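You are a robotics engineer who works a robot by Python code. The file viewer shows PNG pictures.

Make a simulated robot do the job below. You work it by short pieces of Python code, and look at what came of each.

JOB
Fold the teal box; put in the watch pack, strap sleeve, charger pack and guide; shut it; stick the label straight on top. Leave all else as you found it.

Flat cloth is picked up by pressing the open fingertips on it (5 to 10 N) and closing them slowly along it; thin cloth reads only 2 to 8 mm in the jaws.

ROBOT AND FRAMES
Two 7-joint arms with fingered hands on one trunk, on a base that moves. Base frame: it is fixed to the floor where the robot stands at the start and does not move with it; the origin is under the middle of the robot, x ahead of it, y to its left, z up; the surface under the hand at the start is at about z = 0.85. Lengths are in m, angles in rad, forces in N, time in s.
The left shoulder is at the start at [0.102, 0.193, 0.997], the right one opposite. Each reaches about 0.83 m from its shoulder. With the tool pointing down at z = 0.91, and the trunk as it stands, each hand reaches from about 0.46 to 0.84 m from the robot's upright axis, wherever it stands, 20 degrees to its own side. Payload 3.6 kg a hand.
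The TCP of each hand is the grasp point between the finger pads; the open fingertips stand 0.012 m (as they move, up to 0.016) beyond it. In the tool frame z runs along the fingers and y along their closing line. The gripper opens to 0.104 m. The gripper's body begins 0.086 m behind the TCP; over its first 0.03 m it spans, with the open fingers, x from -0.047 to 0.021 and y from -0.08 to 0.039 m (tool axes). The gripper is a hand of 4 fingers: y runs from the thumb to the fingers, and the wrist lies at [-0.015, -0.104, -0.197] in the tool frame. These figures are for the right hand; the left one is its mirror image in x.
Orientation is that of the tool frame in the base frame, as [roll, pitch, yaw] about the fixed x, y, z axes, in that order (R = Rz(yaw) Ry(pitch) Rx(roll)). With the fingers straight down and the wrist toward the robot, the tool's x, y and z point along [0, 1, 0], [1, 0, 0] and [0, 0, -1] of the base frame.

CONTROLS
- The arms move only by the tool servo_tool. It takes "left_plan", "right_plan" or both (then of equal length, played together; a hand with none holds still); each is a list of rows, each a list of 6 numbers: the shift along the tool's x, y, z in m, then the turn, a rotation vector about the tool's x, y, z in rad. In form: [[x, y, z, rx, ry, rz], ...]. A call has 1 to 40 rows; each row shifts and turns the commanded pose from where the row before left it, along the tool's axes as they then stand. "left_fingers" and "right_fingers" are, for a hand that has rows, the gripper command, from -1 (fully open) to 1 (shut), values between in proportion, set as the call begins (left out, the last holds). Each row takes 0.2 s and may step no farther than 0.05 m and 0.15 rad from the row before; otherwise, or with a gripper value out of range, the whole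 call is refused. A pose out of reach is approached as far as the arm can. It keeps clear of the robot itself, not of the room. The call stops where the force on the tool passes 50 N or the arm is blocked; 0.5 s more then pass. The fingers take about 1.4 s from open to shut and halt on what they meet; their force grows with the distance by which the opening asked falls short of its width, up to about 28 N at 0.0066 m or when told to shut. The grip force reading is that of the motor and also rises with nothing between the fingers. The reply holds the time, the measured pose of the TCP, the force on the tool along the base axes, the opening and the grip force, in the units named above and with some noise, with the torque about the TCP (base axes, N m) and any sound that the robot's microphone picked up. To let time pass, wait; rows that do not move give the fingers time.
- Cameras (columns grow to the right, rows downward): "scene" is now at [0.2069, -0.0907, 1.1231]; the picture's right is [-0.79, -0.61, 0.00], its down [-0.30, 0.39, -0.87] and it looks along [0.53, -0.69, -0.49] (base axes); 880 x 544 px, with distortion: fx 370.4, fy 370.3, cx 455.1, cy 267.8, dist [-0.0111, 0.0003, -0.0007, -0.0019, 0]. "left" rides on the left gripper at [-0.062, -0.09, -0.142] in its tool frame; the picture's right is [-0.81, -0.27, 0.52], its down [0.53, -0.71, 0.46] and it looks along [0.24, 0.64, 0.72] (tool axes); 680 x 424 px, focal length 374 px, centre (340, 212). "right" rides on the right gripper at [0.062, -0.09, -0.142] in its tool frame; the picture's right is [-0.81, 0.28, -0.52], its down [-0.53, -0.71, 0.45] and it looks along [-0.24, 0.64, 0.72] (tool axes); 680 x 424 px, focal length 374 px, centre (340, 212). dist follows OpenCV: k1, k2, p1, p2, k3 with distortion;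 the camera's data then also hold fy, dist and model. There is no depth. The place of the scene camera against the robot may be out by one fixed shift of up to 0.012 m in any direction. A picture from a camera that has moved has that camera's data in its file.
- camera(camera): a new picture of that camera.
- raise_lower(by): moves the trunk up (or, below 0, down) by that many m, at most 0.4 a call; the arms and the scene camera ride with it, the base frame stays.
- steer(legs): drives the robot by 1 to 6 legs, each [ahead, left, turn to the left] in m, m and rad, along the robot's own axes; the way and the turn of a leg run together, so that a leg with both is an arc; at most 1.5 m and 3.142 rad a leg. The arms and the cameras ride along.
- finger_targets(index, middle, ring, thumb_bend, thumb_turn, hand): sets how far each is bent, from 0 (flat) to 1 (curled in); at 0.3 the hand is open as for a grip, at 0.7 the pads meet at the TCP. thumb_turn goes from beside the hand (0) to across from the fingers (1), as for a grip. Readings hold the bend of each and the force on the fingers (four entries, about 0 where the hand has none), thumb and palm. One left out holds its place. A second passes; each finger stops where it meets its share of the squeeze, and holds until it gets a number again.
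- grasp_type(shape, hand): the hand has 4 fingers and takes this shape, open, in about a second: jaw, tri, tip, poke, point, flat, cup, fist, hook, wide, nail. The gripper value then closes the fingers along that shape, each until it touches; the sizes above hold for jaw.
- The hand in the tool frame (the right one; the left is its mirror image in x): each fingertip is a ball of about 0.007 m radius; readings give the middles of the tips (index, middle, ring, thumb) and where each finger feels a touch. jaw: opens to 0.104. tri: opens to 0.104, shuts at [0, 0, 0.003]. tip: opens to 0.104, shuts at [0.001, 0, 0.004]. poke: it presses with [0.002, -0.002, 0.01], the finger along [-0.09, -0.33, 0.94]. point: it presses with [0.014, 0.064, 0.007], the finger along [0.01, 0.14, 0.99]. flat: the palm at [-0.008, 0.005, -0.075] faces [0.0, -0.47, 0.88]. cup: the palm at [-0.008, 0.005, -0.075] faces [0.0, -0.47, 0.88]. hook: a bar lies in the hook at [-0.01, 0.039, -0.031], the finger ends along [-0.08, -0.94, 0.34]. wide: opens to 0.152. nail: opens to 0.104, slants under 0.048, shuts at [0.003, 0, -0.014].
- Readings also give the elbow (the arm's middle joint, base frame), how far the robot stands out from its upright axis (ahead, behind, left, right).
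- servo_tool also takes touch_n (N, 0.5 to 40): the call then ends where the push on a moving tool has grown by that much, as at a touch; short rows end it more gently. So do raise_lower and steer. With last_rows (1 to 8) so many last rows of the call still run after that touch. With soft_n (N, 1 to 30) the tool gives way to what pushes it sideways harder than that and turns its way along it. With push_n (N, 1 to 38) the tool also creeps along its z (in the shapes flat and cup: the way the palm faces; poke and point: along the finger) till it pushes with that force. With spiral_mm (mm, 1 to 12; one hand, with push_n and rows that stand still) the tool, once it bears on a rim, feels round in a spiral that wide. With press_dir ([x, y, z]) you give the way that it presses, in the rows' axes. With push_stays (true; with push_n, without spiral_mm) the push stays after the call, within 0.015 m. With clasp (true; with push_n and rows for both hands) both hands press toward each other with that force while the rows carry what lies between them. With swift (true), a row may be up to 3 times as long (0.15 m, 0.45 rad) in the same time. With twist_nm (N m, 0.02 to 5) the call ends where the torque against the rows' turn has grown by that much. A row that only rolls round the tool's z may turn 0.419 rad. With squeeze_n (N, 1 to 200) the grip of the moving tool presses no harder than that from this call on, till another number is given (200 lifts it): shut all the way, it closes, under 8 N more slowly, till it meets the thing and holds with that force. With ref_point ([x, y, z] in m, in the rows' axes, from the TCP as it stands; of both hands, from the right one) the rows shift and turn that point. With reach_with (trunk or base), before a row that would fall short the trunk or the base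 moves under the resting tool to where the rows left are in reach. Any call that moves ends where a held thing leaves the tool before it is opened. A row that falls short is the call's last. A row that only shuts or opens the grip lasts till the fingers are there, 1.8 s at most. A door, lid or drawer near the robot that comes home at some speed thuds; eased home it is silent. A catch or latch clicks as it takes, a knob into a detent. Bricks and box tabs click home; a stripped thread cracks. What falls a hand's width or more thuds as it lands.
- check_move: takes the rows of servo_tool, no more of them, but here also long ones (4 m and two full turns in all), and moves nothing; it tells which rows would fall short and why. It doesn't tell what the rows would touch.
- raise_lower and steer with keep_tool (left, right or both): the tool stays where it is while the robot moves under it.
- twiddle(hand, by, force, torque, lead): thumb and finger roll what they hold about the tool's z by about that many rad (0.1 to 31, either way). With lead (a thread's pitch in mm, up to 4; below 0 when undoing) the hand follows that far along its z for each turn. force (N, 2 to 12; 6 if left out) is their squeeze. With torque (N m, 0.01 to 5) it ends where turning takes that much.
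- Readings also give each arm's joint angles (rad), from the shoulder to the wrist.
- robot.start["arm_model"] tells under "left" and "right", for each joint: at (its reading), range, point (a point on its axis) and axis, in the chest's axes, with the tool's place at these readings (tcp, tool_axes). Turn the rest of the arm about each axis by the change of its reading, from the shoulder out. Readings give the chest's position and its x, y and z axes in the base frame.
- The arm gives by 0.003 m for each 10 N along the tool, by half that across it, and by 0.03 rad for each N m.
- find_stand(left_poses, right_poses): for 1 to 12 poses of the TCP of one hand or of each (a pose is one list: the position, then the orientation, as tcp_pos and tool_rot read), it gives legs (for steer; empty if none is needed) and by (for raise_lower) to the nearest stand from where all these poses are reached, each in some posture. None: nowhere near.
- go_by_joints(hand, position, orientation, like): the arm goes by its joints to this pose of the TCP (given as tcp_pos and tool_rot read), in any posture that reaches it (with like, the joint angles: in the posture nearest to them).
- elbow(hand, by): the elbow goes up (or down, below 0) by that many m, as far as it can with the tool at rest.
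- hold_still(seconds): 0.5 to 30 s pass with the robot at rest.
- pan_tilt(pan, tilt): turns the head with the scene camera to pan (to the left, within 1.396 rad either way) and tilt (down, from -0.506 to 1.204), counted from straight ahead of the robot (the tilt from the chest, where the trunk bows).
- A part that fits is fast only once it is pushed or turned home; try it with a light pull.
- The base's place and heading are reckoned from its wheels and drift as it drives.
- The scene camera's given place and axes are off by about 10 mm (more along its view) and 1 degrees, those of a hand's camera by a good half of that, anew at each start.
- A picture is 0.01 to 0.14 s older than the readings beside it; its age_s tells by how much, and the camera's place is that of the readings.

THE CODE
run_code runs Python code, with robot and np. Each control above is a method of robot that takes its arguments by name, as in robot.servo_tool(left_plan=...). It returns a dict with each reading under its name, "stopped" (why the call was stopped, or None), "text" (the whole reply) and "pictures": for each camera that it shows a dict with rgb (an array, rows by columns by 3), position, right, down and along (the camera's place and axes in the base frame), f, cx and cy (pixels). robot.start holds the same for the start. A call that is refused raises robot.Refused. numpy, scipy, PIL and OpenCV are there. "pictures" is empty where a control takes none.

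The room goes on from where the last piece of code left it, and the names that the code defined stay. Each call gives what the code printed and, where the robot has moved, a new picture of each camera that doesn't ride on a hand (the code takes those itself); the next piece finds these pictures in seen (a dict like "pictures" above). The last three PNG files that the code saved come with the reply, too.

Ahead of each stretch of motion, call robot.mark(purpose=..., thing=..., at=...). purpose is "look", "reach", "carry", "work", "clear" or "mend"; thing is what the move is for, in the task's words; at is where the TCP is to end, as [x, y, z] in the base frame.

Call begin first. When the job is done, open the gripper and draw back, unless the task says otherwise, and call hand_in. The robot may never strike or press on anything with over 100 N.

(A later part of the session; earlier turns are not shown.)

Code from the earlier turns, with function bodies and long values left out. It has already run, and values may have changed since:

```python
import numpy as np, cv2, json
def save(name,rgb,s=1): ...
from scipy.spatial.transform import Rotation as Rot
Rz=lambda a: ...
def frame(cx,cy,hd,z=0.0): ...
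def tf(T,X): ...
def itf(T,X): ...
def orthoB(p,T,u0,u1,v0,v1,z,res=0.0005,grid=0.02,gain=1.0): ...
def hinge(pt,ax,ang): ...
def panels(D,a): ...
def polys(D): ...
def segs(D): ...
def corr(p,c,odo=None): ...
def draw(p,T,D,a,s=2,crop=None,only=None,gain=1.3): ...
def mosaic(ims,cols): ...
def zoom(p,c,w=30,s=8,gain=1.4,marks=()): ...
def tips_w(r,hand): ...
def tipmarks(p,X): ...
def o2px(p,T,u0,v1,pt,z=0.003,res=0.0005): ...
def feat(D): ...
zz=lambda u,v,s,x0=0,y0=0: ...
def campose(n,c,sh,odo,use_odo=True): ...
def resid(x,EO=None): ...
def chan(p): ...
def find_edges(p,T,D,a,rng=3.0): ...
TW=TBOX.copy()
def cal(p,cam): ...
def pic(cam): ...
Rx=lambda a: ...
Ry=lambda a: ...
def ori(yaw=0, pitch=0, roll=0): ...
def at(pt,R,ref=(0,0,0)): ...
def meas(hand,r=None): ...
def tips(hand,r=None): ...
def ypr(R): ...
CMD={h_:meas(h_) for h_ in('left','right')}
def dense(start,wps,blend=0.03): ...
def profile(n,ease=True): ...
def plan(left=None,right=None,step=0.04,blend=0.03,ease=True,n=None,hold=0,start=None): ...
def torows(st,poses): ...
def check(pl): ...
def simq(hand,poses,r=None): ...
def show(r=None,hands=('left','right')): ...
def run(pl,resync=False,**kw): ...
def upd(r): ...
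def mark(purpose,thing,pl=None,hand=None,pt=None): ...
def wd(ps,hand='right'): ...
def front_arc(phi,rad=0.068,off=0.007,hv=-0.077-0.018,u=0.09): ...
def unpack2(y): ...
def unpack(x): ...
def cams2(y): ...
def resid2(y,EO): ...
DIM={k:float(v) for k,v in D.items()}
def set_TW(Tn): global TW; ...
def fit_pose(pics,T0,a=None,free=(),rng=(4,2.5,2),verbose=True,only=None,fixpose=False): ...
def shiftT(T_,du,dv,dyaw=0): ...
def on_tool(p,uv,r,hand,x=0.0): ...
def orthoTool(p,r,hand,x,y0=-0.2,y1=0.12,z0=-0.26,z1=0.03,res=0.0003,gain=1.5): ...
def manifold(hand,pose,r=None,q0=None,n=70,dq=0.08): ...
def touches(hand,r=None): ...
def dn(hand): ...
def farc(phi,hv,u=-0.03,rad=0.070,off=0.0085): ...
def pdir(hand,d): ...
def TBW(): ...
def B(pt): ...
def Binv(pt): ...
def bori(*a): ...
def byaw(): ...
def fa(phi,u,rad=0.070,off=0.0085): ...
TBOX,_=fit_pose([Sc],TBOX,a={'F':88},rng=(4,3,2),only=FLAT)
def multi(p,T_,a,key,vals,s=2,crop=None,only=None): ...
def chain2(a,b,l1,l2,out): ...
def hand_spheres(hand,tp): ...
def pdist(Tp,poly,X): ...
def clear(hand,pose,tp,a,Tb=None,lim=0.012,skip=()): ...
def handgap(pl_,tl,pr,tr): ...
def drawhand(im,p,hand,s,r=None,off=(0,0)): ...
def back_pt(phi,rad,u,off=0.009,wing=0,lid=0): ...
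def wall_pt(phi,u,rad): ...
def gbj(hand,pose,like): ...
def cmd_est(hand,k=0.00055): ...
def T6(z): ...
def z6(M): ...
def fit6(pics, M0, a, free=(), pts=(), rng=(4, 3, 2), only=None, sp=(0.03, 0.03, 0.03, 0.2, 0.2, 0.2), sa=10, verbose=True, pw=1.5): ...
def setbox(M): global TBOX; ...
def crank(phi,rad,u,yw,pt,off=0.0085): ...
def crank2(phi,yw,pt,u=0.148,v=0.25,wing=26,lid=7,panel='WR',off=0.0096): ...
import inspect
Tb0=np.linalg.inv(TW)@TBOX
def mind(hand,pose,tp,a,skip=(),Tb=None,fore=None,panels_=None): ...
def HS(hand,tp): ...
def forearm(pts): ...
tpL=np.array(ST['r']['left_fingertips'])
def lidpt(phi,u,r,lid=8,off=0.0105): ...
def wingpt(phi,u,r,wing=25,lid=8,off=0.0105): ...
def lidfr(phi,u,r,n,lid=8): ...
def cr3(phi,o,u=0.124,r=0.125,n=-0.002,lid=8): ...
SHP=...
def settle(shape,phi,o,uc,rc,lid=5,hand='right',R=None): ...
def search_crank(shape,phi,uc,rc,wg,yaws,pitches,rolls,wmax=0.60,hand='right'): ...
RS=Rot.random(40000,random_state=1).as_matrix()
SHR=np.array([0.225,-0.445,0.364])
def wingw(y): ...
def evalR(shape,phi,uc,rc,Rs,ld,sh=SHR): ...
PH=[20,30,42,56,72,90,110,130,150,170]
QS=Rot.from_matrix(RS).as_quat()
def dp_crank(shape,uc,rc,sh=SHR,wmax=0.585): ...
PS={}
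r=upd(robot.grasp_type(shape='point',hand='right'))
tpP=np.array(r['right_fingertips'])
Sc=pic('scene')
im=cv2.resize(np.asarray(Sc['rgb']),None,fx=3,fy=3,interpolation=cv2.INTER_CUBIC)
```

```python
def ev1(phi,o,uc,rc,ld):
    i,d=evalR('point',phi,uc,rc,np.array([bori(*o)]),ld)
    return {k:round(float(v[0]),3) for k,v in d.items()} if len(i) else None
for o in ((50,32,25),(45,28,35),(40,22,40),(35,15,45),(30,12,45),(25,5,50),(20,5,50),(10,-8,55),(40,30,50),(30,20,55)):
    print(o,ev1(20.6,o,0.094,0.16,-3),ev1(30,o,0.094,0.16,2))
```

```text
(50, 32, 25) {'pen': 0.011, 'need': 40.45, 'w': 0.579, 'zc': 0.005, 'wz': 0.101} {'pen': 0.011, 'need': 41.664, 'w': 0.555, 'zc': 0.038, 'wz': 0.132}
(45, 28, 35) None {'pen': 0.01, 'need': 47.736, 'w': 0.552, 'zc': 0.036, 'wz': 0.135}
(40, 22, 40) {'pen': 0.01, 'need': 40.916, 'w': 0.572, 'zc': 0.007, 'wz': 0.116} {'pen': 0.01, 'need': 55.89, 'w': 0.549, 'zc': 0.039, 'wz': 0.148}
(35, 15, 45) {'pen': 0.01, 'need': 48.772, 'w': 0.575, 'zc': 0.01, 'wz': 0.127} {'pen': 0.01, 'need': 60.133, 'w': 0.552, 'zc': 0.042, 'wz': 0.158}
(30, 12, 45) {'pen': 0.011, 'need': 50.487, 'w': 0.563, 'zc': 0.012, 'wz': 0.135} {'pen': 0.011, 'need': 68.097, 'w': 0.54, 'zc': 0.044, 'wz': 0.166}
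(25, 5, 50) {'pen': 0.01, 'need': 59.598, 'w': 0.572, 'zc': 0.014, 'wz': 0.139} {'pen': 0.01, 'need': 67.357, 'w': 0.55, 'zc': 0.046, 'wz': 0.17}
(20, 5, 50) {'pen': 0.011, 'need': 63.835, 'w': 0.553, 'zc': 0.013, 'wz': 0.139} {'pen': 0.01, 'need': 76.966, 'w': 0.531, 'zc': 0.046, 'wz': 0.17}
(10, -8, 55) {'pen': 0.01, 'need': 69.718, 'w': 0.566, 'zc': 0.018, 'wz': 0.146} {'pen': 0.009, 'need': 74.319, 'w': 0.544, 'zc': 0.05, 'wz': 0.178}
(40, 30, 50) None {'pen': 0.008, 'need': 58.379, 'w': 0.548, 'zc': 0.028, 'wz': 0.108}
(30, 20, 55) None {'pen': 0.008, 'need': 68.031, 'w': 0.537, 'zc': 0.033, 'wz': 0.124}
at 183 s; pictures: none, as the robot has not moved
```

```python
aN={'F':58.6,'Bk':20.6,'lid':-3.3,'WR':34,'flap':1.7}
def cp(phi,o,uc=0.094,rc=0.175,ld=5): return settle('point',phi,o,uc,rc,ld)[0]
pin=cp(23,(38,20,40),ld=-3)
Tl=TBW()@T6([0,0,0.003,0,0,0])@panels(DIM,aN)['lid']
tip=pin[0]+pin[1]@tpP[0]; print('tip',tip.round(3),itf(Tl,tip).round(3),'finger dir',(pin[1]@np.array([0.04,0.3,0.95])).round(2))
d_in=Tl[:3,:3]@np.array([0.092,-0.012,0.036])
pre=(pin[0]+d_in,pin[1]); pre2=(pre[0]+np.array([0.02,-0.04,0.05]),bori(50,27,37))
mid=(CMD['right'][0]+np.array([0.07,0.02,0.005]),bori(70,38,32))
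wR=[mid,pre2,pre,pin]
plR=plan(right=wR,step=0.035,blend=0.025)
qs=simq('right',plR['right'])
for ps,(q,e,pts) in zip(plR['right'],qs):
    print((itf(Tl,ps[0]+ps[1]@tpP[0])*1000).round(),mind('right',ps,tpP,aN,fore=forearm(pts)),mind('right',ps,tpP,aN,fore=forearm(pts),panels_=('BR','SR','R2R','FR')),np.round(q,1),round(e,3))
check(plR)
```

```text
tip [0.12  0.192 0.047] [ 0.094  0.252 -0.013] finger dir [-0.8   0.16 -0.58]
[ 58. 163. 174.] (np.float64(102.3), 'ring:WR') (np.float64(129.0), 'fore:table') [ 1.2  0.7 -0.7  1.2  2.3 -1.3 -1. ] 0.0
[ 79. 173. 171.] (np.float64(97.7), 'ring:WR') (np.float64(130.7), 'ring:BR') [ 1.2  0.7 -0.7  1.2  2.3 -1.2 -0.9] 0.0
[109. 187. 166.] (np.float64(96.8), 'ring:WR') (np.float64(134.1), 'ring:BR') [ 1.2  0.8 -0.7  1.2  2.3 -1.2 -0.9] 0.0
[138. 196. 147.] (np.float64(94.6), 'ring:WR') (np.float64(127.1), 'ring:BR') [ 1.2  0.8 -0.7  1.2  2.3 -1.2 -0.8] 0.0
[166. 203. 122.] (np.float64(77.2), 'index_tip:WR') (np.float64(119.0), 'ring:BR') [ 1.2  0.9 -0.7  1.1  2.3 -1.2 -0.8] 0.0
[193. 210.  96.] (np.float64(57.8), 'index_tip:WR') (np.float64(109.2), 'ring:table') [ 1.2  0.9 -0.7  1.   2.3 -1.1 -0.8] 0.0
[195. 223.  62.] (np.float64(31.4), 'index_tip:WR') (np.float64(83.6), 'ring:table') [ 1.2  0.8 -0.7  1.   2.2 -1.1 -0.7] 0.0
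[186. 238.  28.] (np.float64(14.0), 'index_tip:WR') (np.float64(57.9), 'ring:table') [ 1.3  0.7 -0.8  0.8  2.2 -1.  -0.7] 0.0
[157. 244.  11.] (np.float64(7.5), 'index_tip:WR') (np.float64(44.1), 'ring:table') [ 1.3  0.7 -0.8  0.8  2.2 -1.  -0.7] 0.0
[126. 248.  -1.] (np.float64(-1.4), 'thumb_tip:WR') (np.float64(33.5), 'ring:table') [ 1.3  0.6 -0.8  0.8  2.1 -0.9 -0.7] 0.0
[103. 251. -10.] (np.float64(-6.6), 'thumb_tip:WR') (np.float64(26.1), 'ring:table') [ 1.3  0.5 -0.8  0.8  2.1 -0.9 -0.7] 0.0
[ 94. 252. -13.] (np.float64(-8.4), 'palm:WR') (np.float64(23.0), 'ring:table') [ 1.3  0.5 -0.8  0.7  2.1 -0.9 -0.7] 0.0
right 12 every row is in reach | right fingertips at the last pose, as now bent (base frame): [[0.402, -0.593, 0.894], [0.313, -0.568, 0.902], [0.3, -0.576, 0.896], [0.368, -0.573, 0.908]]
at 185 s; pictures: scene
```

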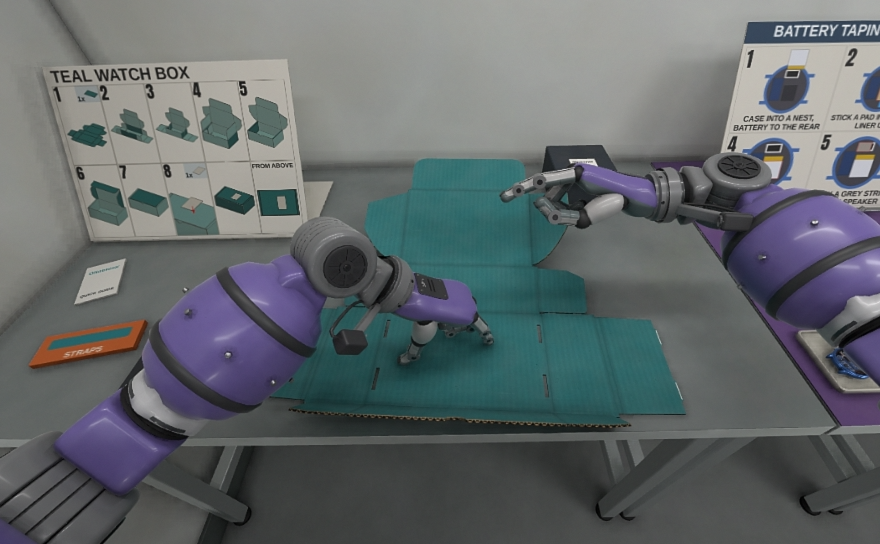

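```python
CMD['left']=cmd_est('left'); print(CMD['left'][0])
IXL=np.array([-0.004,0.058,0.003])
RL=bori(-25,0.5); pL=at(B([-0.238,0.010,0.003+0.007+0.010]),RL,IXL)
wL=[(CMD['left'][0]+[-0.01,0,0.04],CMD['left'][1]),(pL[0]+[0.02,0.01,0.03],bori(-32,1)),pL]
pin=cp(22,(38,20,40),ld=-3); pre=(pin[0]+d_in,pin[1]); pre2=(pre[0]+np.array([0.02,-0.04,0.05]),bori(50,27,37))
pl=plan(left=wL,right=[mid,pre2,pre],step=0.04,blend=0.025,hold=1)
qs=simq('left',pl['left'])
print([mind('left',ps,tpL,aN,fore=forearm(pts),panels_=('F','FL','BL','WL','Bk')) for ps,(q,e,pts) in zip(pl['left'],qs)])
check(pl)
mark('reach','teal box: hold its left side, get under the lid',pl,'right')
r=run(pl,resync=True); show()
Sc=pic('scene');Lc=pic('left');Rc=pic('right')
M1,a1=fit6([Sc,Lc,Rc],Tb0,aN,free=('F','Bk','lid','WR','flap'))
save('a.png',draw(Sc,TW@M1,DIM,a1,s=2,crop=(100,760,100,470)));save('b.png',draw(Lc,TW@M1,DIM,a1,s=1.5));save('c.png',draw(Rc,TW@M1,DIM,a1,s=1.5))
```

```text
[ 0.0057 -0.0486  0.0018]
[(np.float64(4.0), 'index_tip:table'), (np.float64(29.0), 'index_tip:table'), (np.float64(34.5), 'index_tip:table'), (np.float64(36.2), 'index_tip:table'), (np.float64(34.5), 'thumb_tip:FL'), (np.float64(39.6), 'thumb_tip:FL'), (np.float64(41.3), 'index_tip:table'), (np.float64(39.3), 'index_tip:table'), (np.float64(21.2), 'index_tip:table'), (np.float64(12.5), 'index_tip:table'), (np.float64(12.5), 'index_tip:table')]
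left 11 every row is in reach | left fingertips at the last pose, as now bent (base frame): [[0.679, -0.288, 0.877], [0.699, -0.233, 0.928], [0.715, -0.233, 0.937], [0.704, -0.172, 0.884]]
right 11 every row is in reach | right fingertips at the last pose, as now bent (base frame): [[0.308, -0.593, 0.922], [0.218, -0.568, 0.929], [0.205, -0.577, 0.923], [0.273, -0.573, 0.935]]
t 190.3 stopped: None {"left joints allow a turn about the tool's z of": [3.316, -1.396], "right joints allow a turn about the tool's z of": [2.269, -0.175]}
  left tcp [-246.9  -90.5   30.6] cmd err [0. 0. 0.] ypr [-26.3  -1.1   1.3] F [-1.2  0.   0. ] gap 0.0968 ff [0.1, 0.1, 0.1, 0.0, 0.1, 0.0] bend [0.3, 0.93, 0.95, 0.35, 0.97]
     tips [[-221.5, -38.5, 26.4], [-255.4, -90.6, 78.6], [-270.9, -85.3, 86.4], [-273.8, -143.5, 30.7]] elbow [-428. -434.  206.] q [ 0.53  1.05 -0.29  2.11  0.97 -1.09  0.1 ]
  right tcp [246.3 115.8  47.3] cmd err [0. 0. 0.] ypr [37.4 19.9 40.3] F [ 0.6 -0.6 -0.3] gap 0.0001 ff [0.1, 0.0, 0.0, 0.0, 0.0, 0.0] bend [0.28, 1.0, 1.0, 0.98, 0.87]
     tips [[214.2, 164.9, 71.5], [295.2, 120.1, 80.4], [308.6, 123.9, 73.8], [242.6, 138.1, 85.3]] elbow [ 398. -231.  214.] q [ 1.27  0.69 -0.73  0.79  2.14 -1.06 -0.73]
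base at [ 20.6 -51.6   7.6] yaw,roll,pitch [-0.9 -0.3 -5.5] {'F': 58.6, 'Bk': 24.5, 'lid': 0.6, 'WR': 34.0, 'flap': 1.7} n [49, 5, 29] rms 0.89
at 192 s; pictures: scene, a.png, b.png, c.png
```

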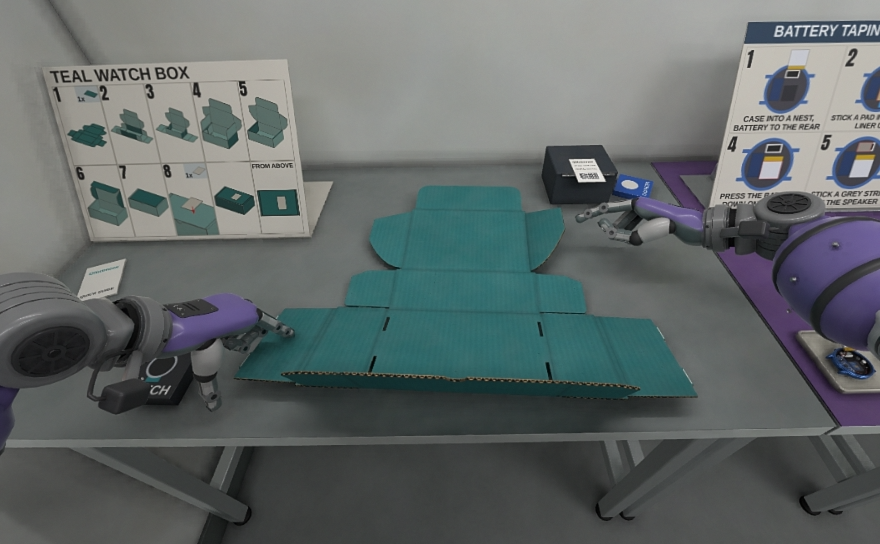

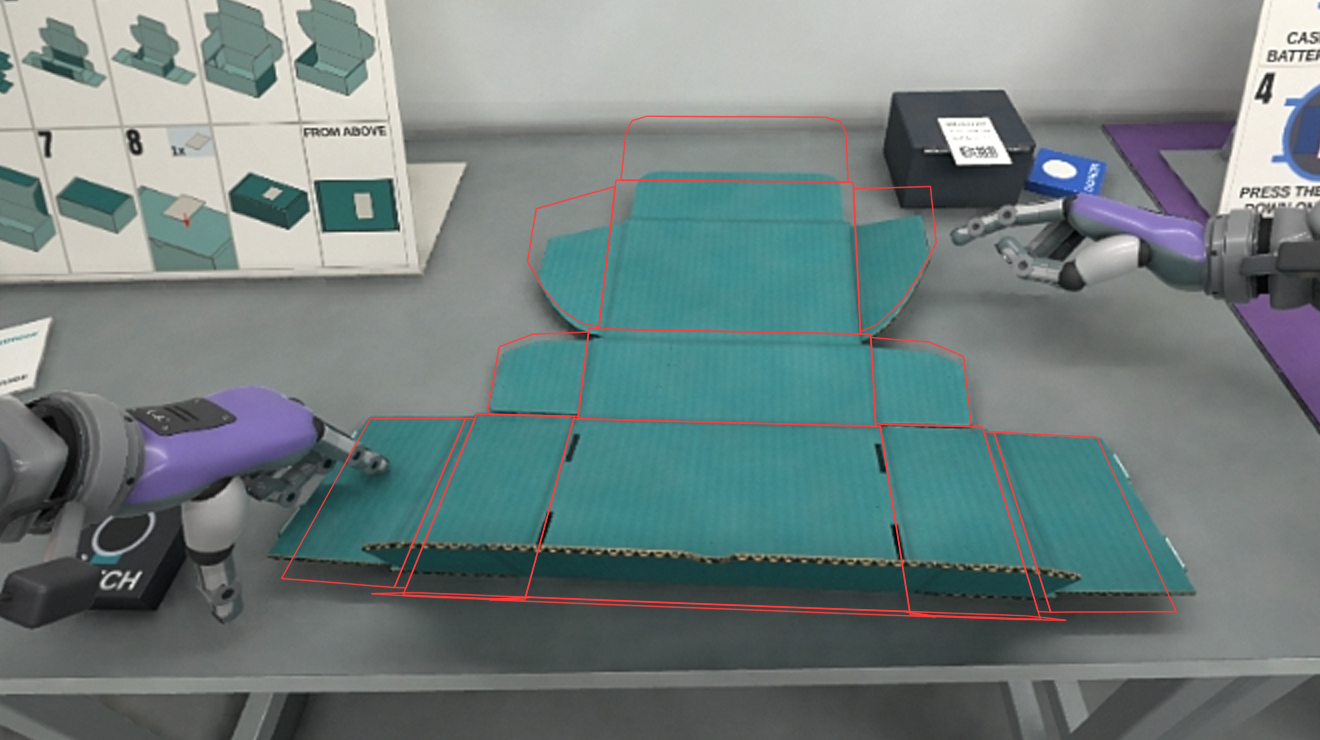

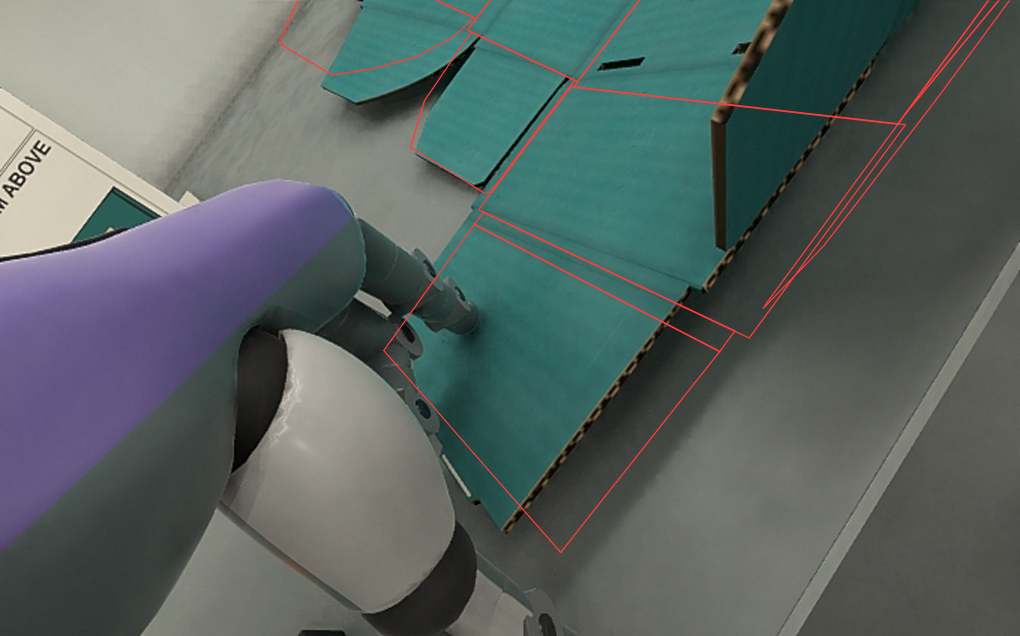

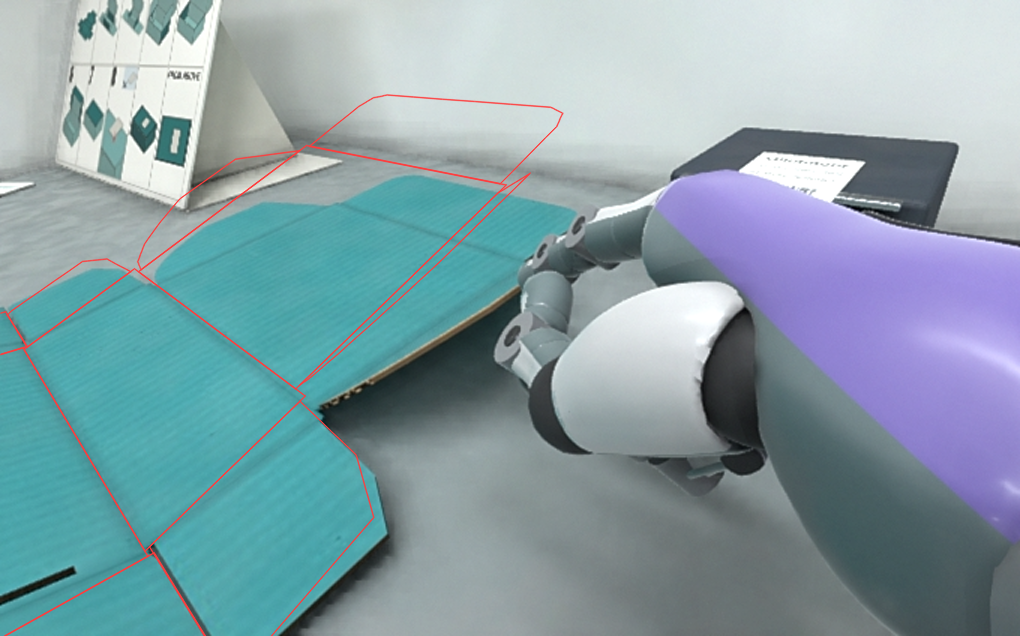

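```python
p0,R0=CMD['left']
pl={'left':[(p0+[0.002,0,-0.008],R0),(p0+[0.003,0,-0.015],R0),(p0+[0.003,0,-0.015],R0)]}
mark('work','teal box: hold the blank down',pl)
r=run(pl,resync=True,push_n=20,press_dir=dn('left'),push_stays=True); show()
Sc=pic('scene');Lc=pic('left');Rc=pic('right')
M1,a1=fit6([Sc,Lc,Rc],Tb0,aN,free=('F','Bk','lid','WR','flap'),rng=(8,5,3,2))
save('a.png',draw(Sc,TW@M1,DIM,a1,s=2,crop=(100,760,100,470)));save('b.png',draw(Lc,TW@M1,DIM,a1,s=1.5));save('c.png',draw(Rc,TW@M1,DIM,a1,s=1.5))
print(r['right_fingertips'])
```

```text
t 193.0 stopped: None {'left_still pressing with': 20, 'left_touch': [[-0.0006, 0.0614, 0.0075], None, None, [-0.0003, -0.0606, 0.008]], "left joints allow a turn about the tool's z of": [3.316, -2.443]}
  left tcp [-241.6  -88.9    7.6] cmd err [0. 0. 0.] ypr [-26.5   1.    1.4] F [-2.8 -8.4 19.3] gap 0.0918 ff [17.4, 0.0, 0.0, 0.1, 1.9, 0.0] bend [0.31, 0.93, 0.95, 0.35, 0.97]
     tips [[-216.2, -37.0, 6.3], [-250.8, -90.5, 55.4], [-266.4, -85.4, 63.2], [-268.8, -142.7, 6.6]] elbow [-422. -442.  195.] q [ 0.48  1.02 -0.3   2.07  0.92 -1.    0.07]
  right tcp [246.7 113.6  48.1] cmd err [ 0.4 -2.2  0.8] ypr [37.4 20.  40.2] F [-0.6 -0.5  0.9] gap 0.0001 ff [0.0, 0.0, 0.1, 0.1, 0.0, 0.0] bend [0.28, 1.0, 1.0, 0.98, 0.87]
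     tips [[214.6, 162.8, 72.4], [295.6, 117.9, 81.2], [309.0, 121.7, 74.6], [243.0, 135.9, 86.1]] elbow [ 399. -232.  215.] q [ 1.27  0.69 -0.73  0.78  2.14 -1.06 -0.73]
base at [ 21.5 -53.4   2.1] yaw,roll,pitch [-1.1  0.1  0.1] {'F': 59.3, 'Bk': 23.7, 'lid': -2.4, 'WR': 33.5, 'flap': 0.6} n [173, 33, 94] rms 0.66
[[0.0123, 0.0623, -0.0001], [-0.0103, -0.0069, -0.0579], [-0.0245, -0.0106, -0.0628], [0.0164, 0.031, -0.0269]]
at 194 s; pictures: scene, a.png, b.png, c.png
```

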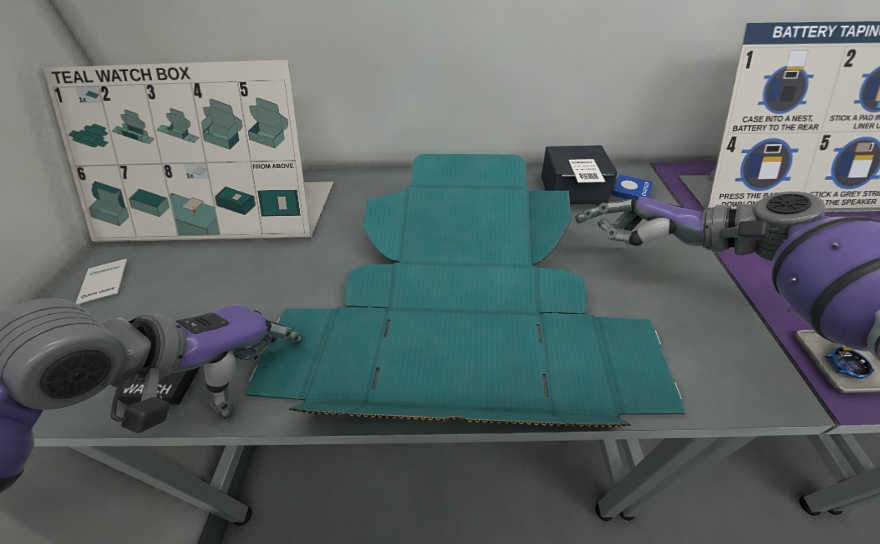

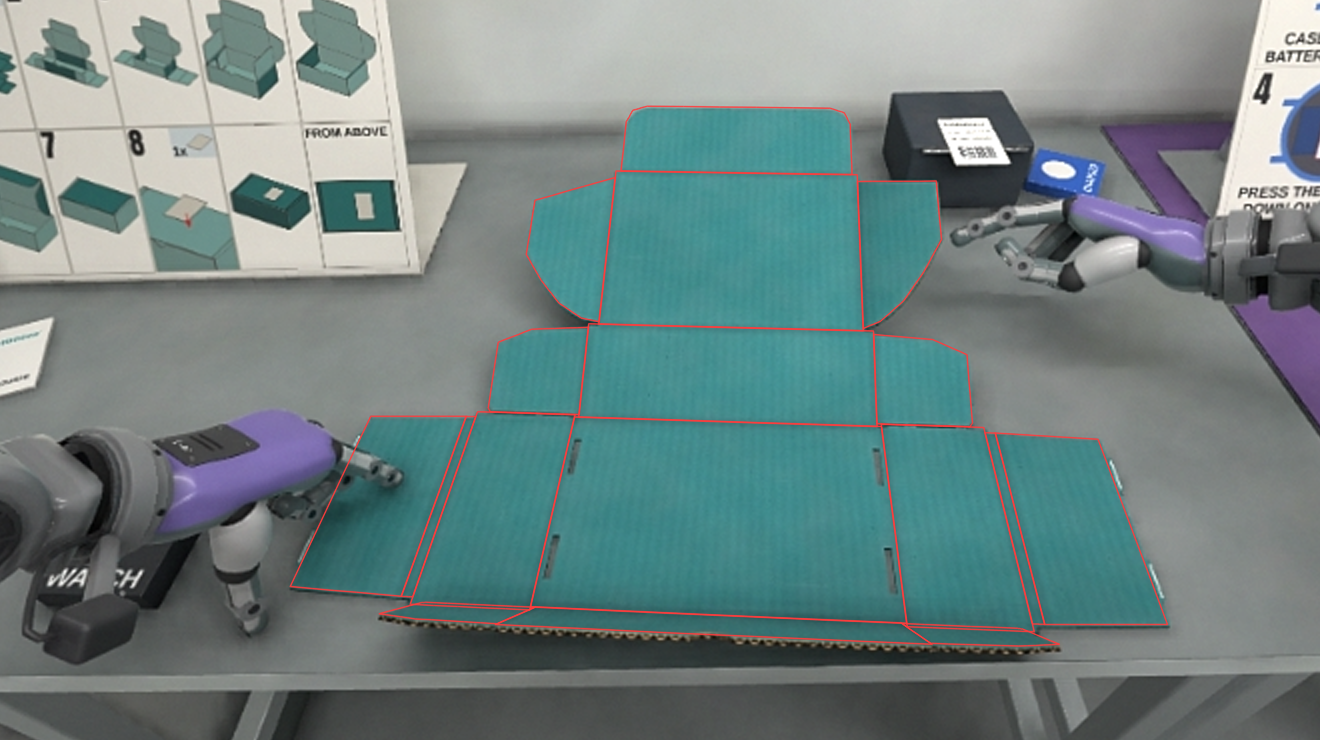

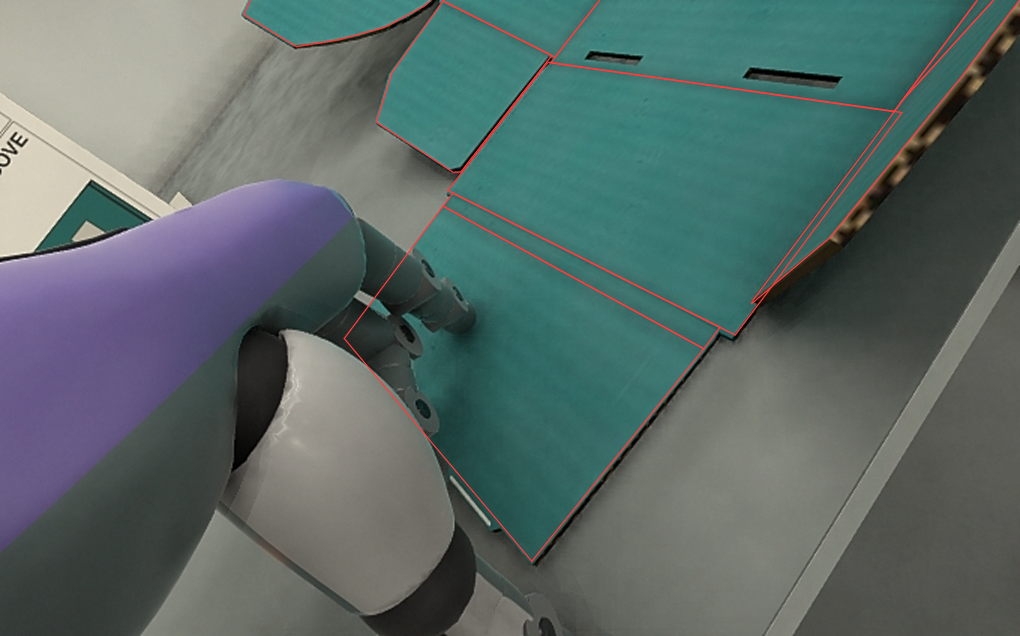

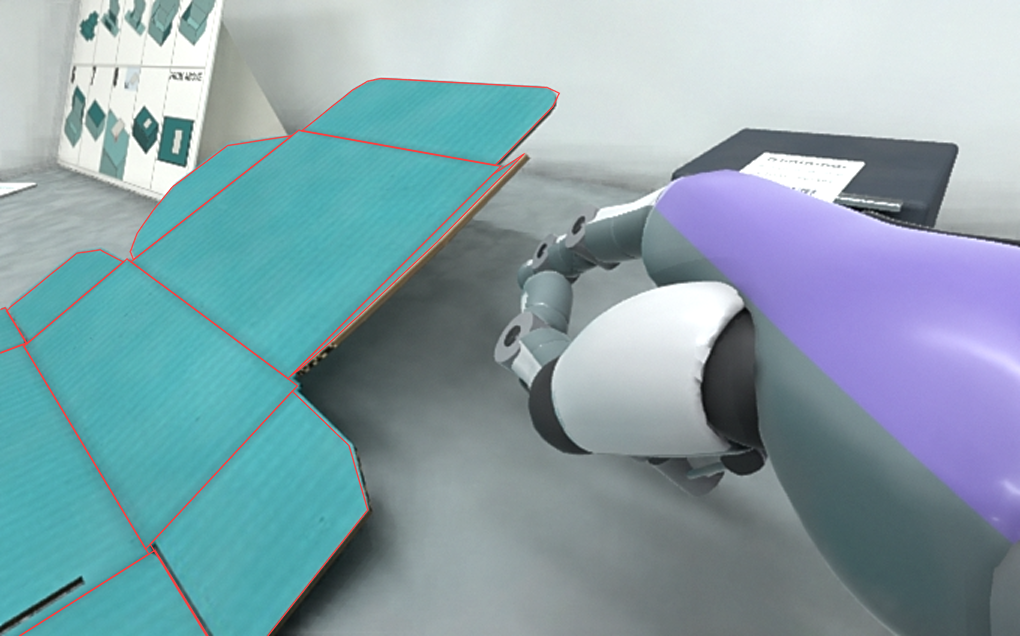

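```python
setbox(M1); Tb0=np.linalg.inv(TW)@TBOX
tpP=np.array(r['right_fingertips']); SHP['point']=(tpP,tpP[0].copy(),'index_tip')
OR=np.array([[23,38,20,40],[35,52,30,32],[56,62,32,26],[72,66,25,23],[90,72,22,24],[110,76,18,26],[150,80,14,26],[175,84,10,25]],float)
def oph(ph): return tuple(np.interp(ph,OR[:,0],OR[:,j]) for j in (1,2,3))
def cph(ph,rc=0.175): return cp(ph,oph(ph),rc=rc,ld=np.interp(ph,[23,45],[-3,5]))
phs=[23,28,35,42,49,56,64,72,81,90,100,110]
w=[cph(p_,np.interp(p_,[23,70],[0.175,0.16])) for p_ in phs]
for p_,ps in zip(phs,w): print(p_,ev1(p_,oph(p_),0.094,np.interp(p_,[23,70],[0.175,0.16]),5))
pl=plan(right=w,step=0.03,blend=0.012,hold=1); check(pl)
mark('work','teal box: fold the back wall over',pl)
r=run(pl); show()
Sc=pic('scene');Lc=pic('left');Rc=pic('right')
M1,a1=fit6([Sc,Lc,Rc],Tb0,{'F':59,'Bk':107,'lid':10,'WR':34,'flap':1},free=('F','Bk','lid','WR','flap'),rng=(10,6,3,2))
save('a.png',draw(Sc,TW@M1,DIM,a1,s=1.5));save('b.png',draw(Lc,TW@M1,DIM,a1,s=1.5));save('c.png',draw(Rc,TW@M1,DIM,a1,s=1.5))
```

```text
23 {'pen': 0.012, 'need': 43.192, 'w': 0.565, 'zc': 0.037, 'wz': 0.15}
28 {'pen': 0.012, 'need': 42.789, 'w': 0.563, 'zc': 0.049, 'wz': 0.156}
35 {'pen': 0.01, 'need': 39.939, 'w': 0.563, 'zc': 0.065, 'wz': 0.159}
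42 {'pen': 0.009, 'need': 37.983, 'w': 0.555, 'zc': 0.082, 'wz': 0.174}
49 {'pen': 0.008, 'need': 38.056, 'w': 0.547, 'zc': 0.097, 'wz': 0.187}
56 {'pen': 0.007, 'need': 37.143, 'w': 0.538, 'zc': 0.11, 'wz': 0.197}
64 {'pen': 0.005, 'need': 37.905, 'w': 0.526, 'zc': 0.126, 'wz': 0.222}
72 {'pen': 0.002, 'need': 37.507, 'w': 0.513, 'zc': 0.139, 'wz': 0.244}
81 {'pen': -0.0, 'need': 33.394, 'w': 0.503, 'zc': 0.147, 'wz': 0.255}
90 {'pen': 0.0, 'need': 25.512, 'w': 0.494, 'zc': 0.151, 'wz': 0.262}
100 {'pen': -0.0, 'need': 19.468, 'w': 0.479, 'zc': 0.151, 'wz': 0.266}
110 {'pen': 0.0, 'need': 12.34, 'w': 0.466, 'zc': 0.145, 'wz': 0.265}
right 17 every row is in reach | right fingertips at the last pose, as now bent (base frame): [[0.356, -0.379, 1.005], [0.271, -0.412, 1.024], [0.266, -0.428, 1.022], [0.317, -0.381, 1.021]]
t 200.7 stopped: None {'left_still pressing with': 20, 'left_touch': [[-0.0026, 0.0612, 0.008], None, None, [-0.0031, -0.0625, 0.0081]], 'right_touch': [[0.0175, 0.0595, 0.0044], None, None, None], "right joints allow a turn about the tool's z of": [4.014, -1.92]}
  left tcp [-241.1  -86.3   10.2] cmd err [0.5 2.5 2.6] ypr [-26.3   1.1   1.5] F [ 0.2  0.  19.6] gap 0.0878 ff [16.4, 0.0, 0.0, 0.1, 3.6, 0.1] bend [0.33, 0.93, 0.95, 0.38, 0.98]
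     tips [[-216.0, -36.2, 8.3], [-250.3, -88.1, 58.0], [-265.9, -83.1, 65.8], [-266.0, -136.2, 6.8]] elbow [-422. -439.  195.] q [ 0.49  1.01 -0.3   2.07  0.91 -1.    0.08]
  right tcp [171.4 -42.7 133.5] cmd err [-2.5  0.8  1.2] ypr [74.6 18.4 26. ] F [0.4 0.9 0.5] gap 0.0001 ff [1.1, 0.1, 0.0, 0.0, 0.0, 0.1] bend [0.29, 1.0, 1.0, 0.98, 0.87]
     tips [[114.1, -30.5, 157.1], [203.8, -18.1, 176.4], [212.5, -5.6, 173.4], [150.7, -38.0, 173.2]] elbow [ 460. -271.  246.] q [ 1.26  0.97 -0.84  1.57  2.13 -1.23 -0.7 ]
base at [ 21.  -54.7   2. ] yaw,roll,pitch [-1.3  0.1 -0. ] {'F': 59.5, 'Bk': 109.5, 'lid': 4.1, 'WR': 33.8, 'flap': 1.8} n [134, 21, 52] rms 0.76
at 202 s; pictures: scene, a.png, b.png, c.png
```

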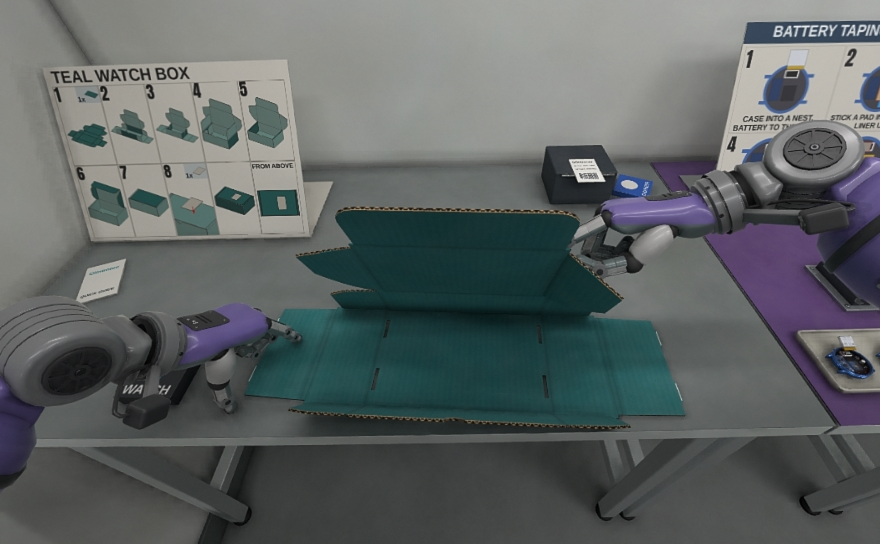

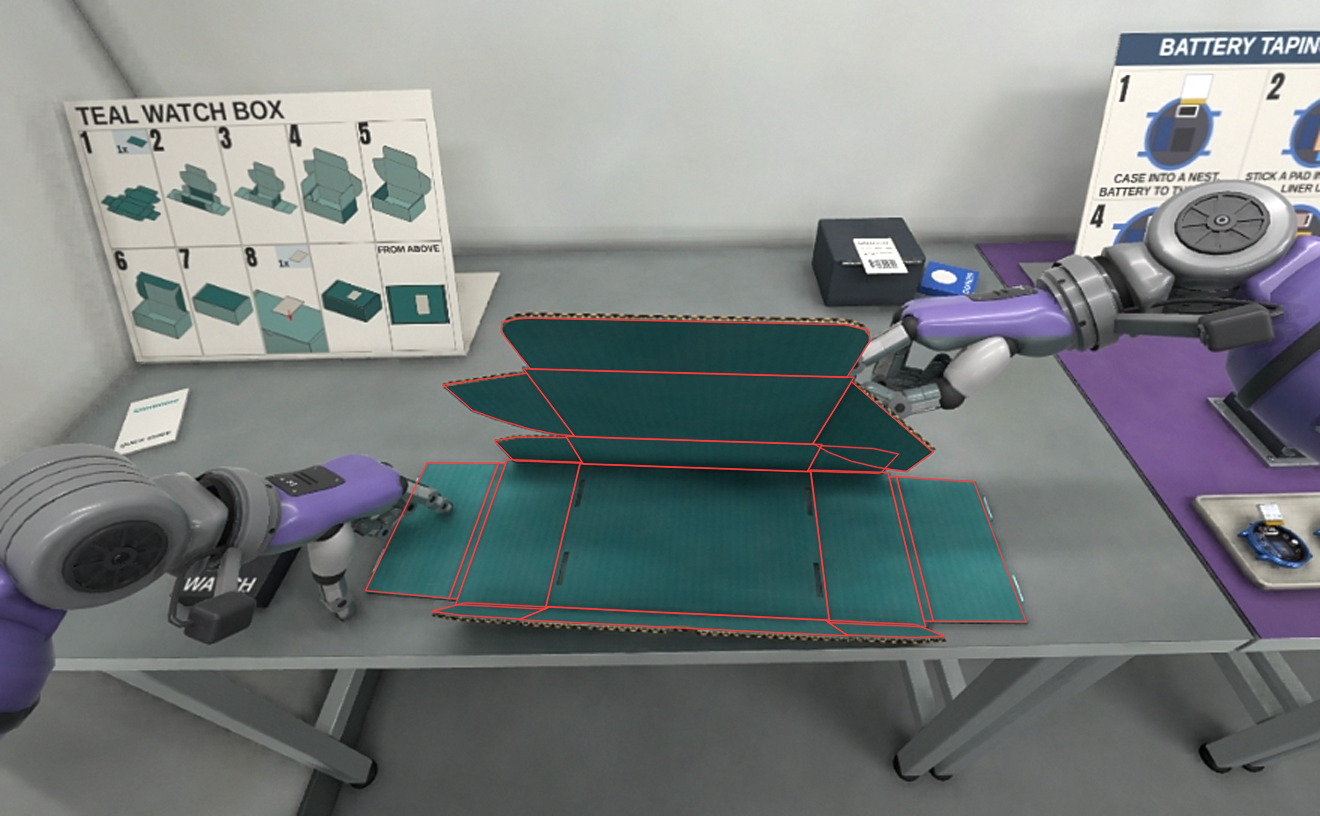

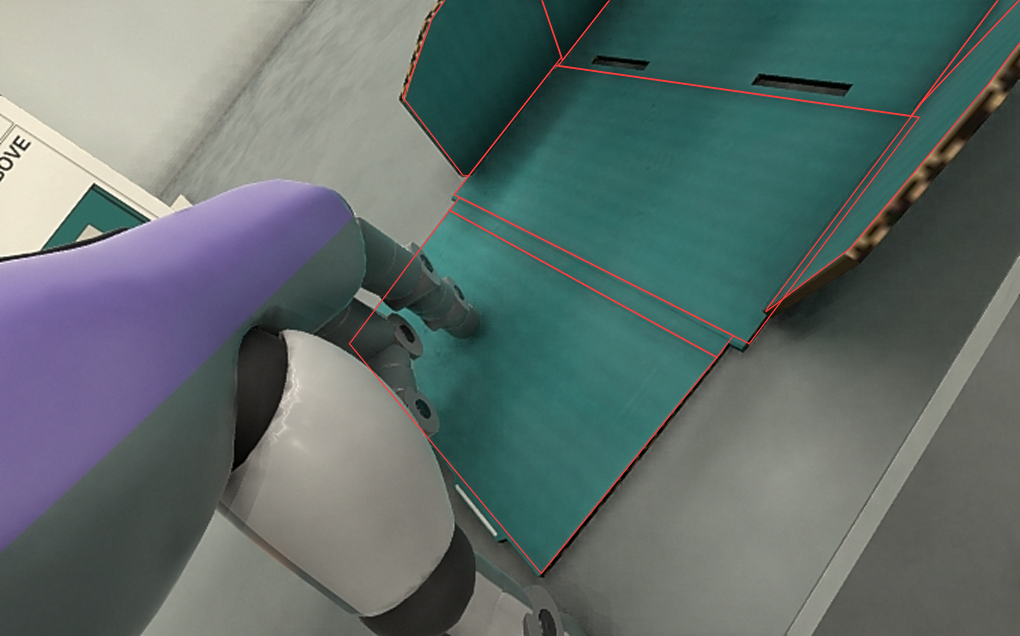

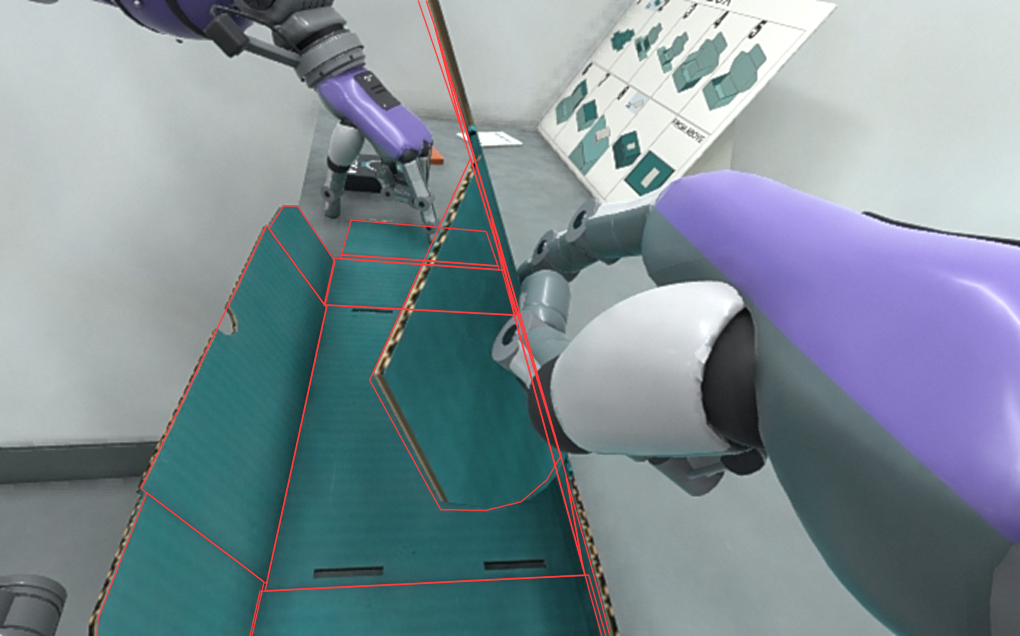

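```python
setbox(M1); Tb0=np.linalg.inv(TW)@TBOX
def cpf(ph,rc,ld): return cp(ph,oph(ph),rc=rc,ld=ld)
w=[cpf(p_,np.interp(p_,[110,173],[0.16,0.15]),np.interp(p_,[110,150,173],[5,6,2])) for p_ in (118,126,134,142,150,158,166,173)]
qs=simq('right',w)
print([mind('right',ps,tpP,{'Bk':p_,'lid':4,'WR':20,'F':30},fore=forearm(x[2]),skip=('index_tip',),panels_=('FR','SR','R2R','BR')) for ps,x,p_ in zip(w,qs,(118,126,134,142,150,158,166,173))])
pl=plan(right=w,step=0.025,blend=0.012,hold=3); check(pl)
mark('work','teal box: fold the back wall over',pl)
r=run(pl); show()
Sc=pic('scene');Lc=pic('left');Rc=pic('right')
M1,a1=fit6([Sc,Lc,Rc],Tb0,{'F':20,'Bk':172,'lid':2,'WR':10,'flap':0},free=('F','Bk','lid','WR','flap'),rng=(8,6,3,2))
save('a.png',draw(Sc,TW@M1,DIM,a1,s=1.5));save('b.png',draw(Lc,TW@M1,DIM,a1,s=1.5));save('c.png',draw(Rc,TW@M1,DIM,a1,s=1.5))
```

```text
[(np.float64(73.7), 'ring:BR'), (np.float64(69.1), 'ring:BR'), (np.float64(64.2), 'ring:BR'), (np.float64(58.9), 'ring:BR'), (np.float64(53.4), 'ring:BR'), (np.float64(48.2), 'ring:BR'), (np.float64(42.5), 'thumb:FR'), (np.float64(28.5), 'thumb:FR')]
right 12 every row is in reach | right fingertips at the last pose, as now bent (base frame): [[0.335, -0.282, 0.879], [0.261, -0.33, 0.909], [0.258, -0.347, 0.907], [0.299, -0.291, 0.9]]
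t 207.0 stopped: None {'left_mean force': [1.41, -1.14, 19.96], 'left_still pressing with': 20, 'left_touch': [[-0.0018, 0.0605, 0.0073], None, None, [-0.0065, -0.0622, 0.0076]], 'right_mean force': [-9.4, -8.28, 27.44], 'right_touch': [[0.0165, 0.0661, 0.0008], None, None, None], "right joints allow a turn about the tool's z of": [3.491, -2.443]}
  left tcp [-241.2  -86.8   10.1] cmd err [0.4 2.1 2.5] ypr [-26.4   1.1   1.6] F [ 0.   2.6 20.5] gap 0.086 ff [16.9, 0.1, 0.0, 0.0, 4.3, 0.0] bend [0.32, 0.93, 0.95, 0.38, 0.97]
     tips [[-216.0, -36.7, 8.2], [-250.3, -88.6, 57.9], [-265.9, -83.6, 65.7], [-264.1, -138.2, 8.1]] elbow [-422. -440.  198.] q [ 0.49  1.02 -0.3   2.07  0.91 -1.    0.08]
  right tcp [ 173.  -126.7   25. ] cmd err [-2.   3.8 11.2] ypr [83.  15.  25.7] F [ 0.3  4.5 11.5] gap 0.0001 ff [8.8, 0.1, 0.0, 0.0, 0.0, 0.1] bend [0.23, 1.0, 1.0, 0.98, 0.87]
     tips [[106.3, -126.5, 50.2], [198.4, -96.8, 69.3], [205.0, -83.1, 66.6], [149.7, -125.6, 63.5]] elbow [ 470. -311.  224.] q [ 1.03  1.01 -0.91  1.67  2.08 -1.17 -0.93]
base at [ 20.3 -55.2   3.5] yaw,roll,pitch [-1.4 -0.2 -0.2] {'F': -1.1, 'Bk': 171.9, 'lid': 5.1, 'WR': 7.9, 'flap': 37.2} n [53, 13, 36] rms 0.92
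at 208 s; pictures: scene, a.png, b.png, c.png
```

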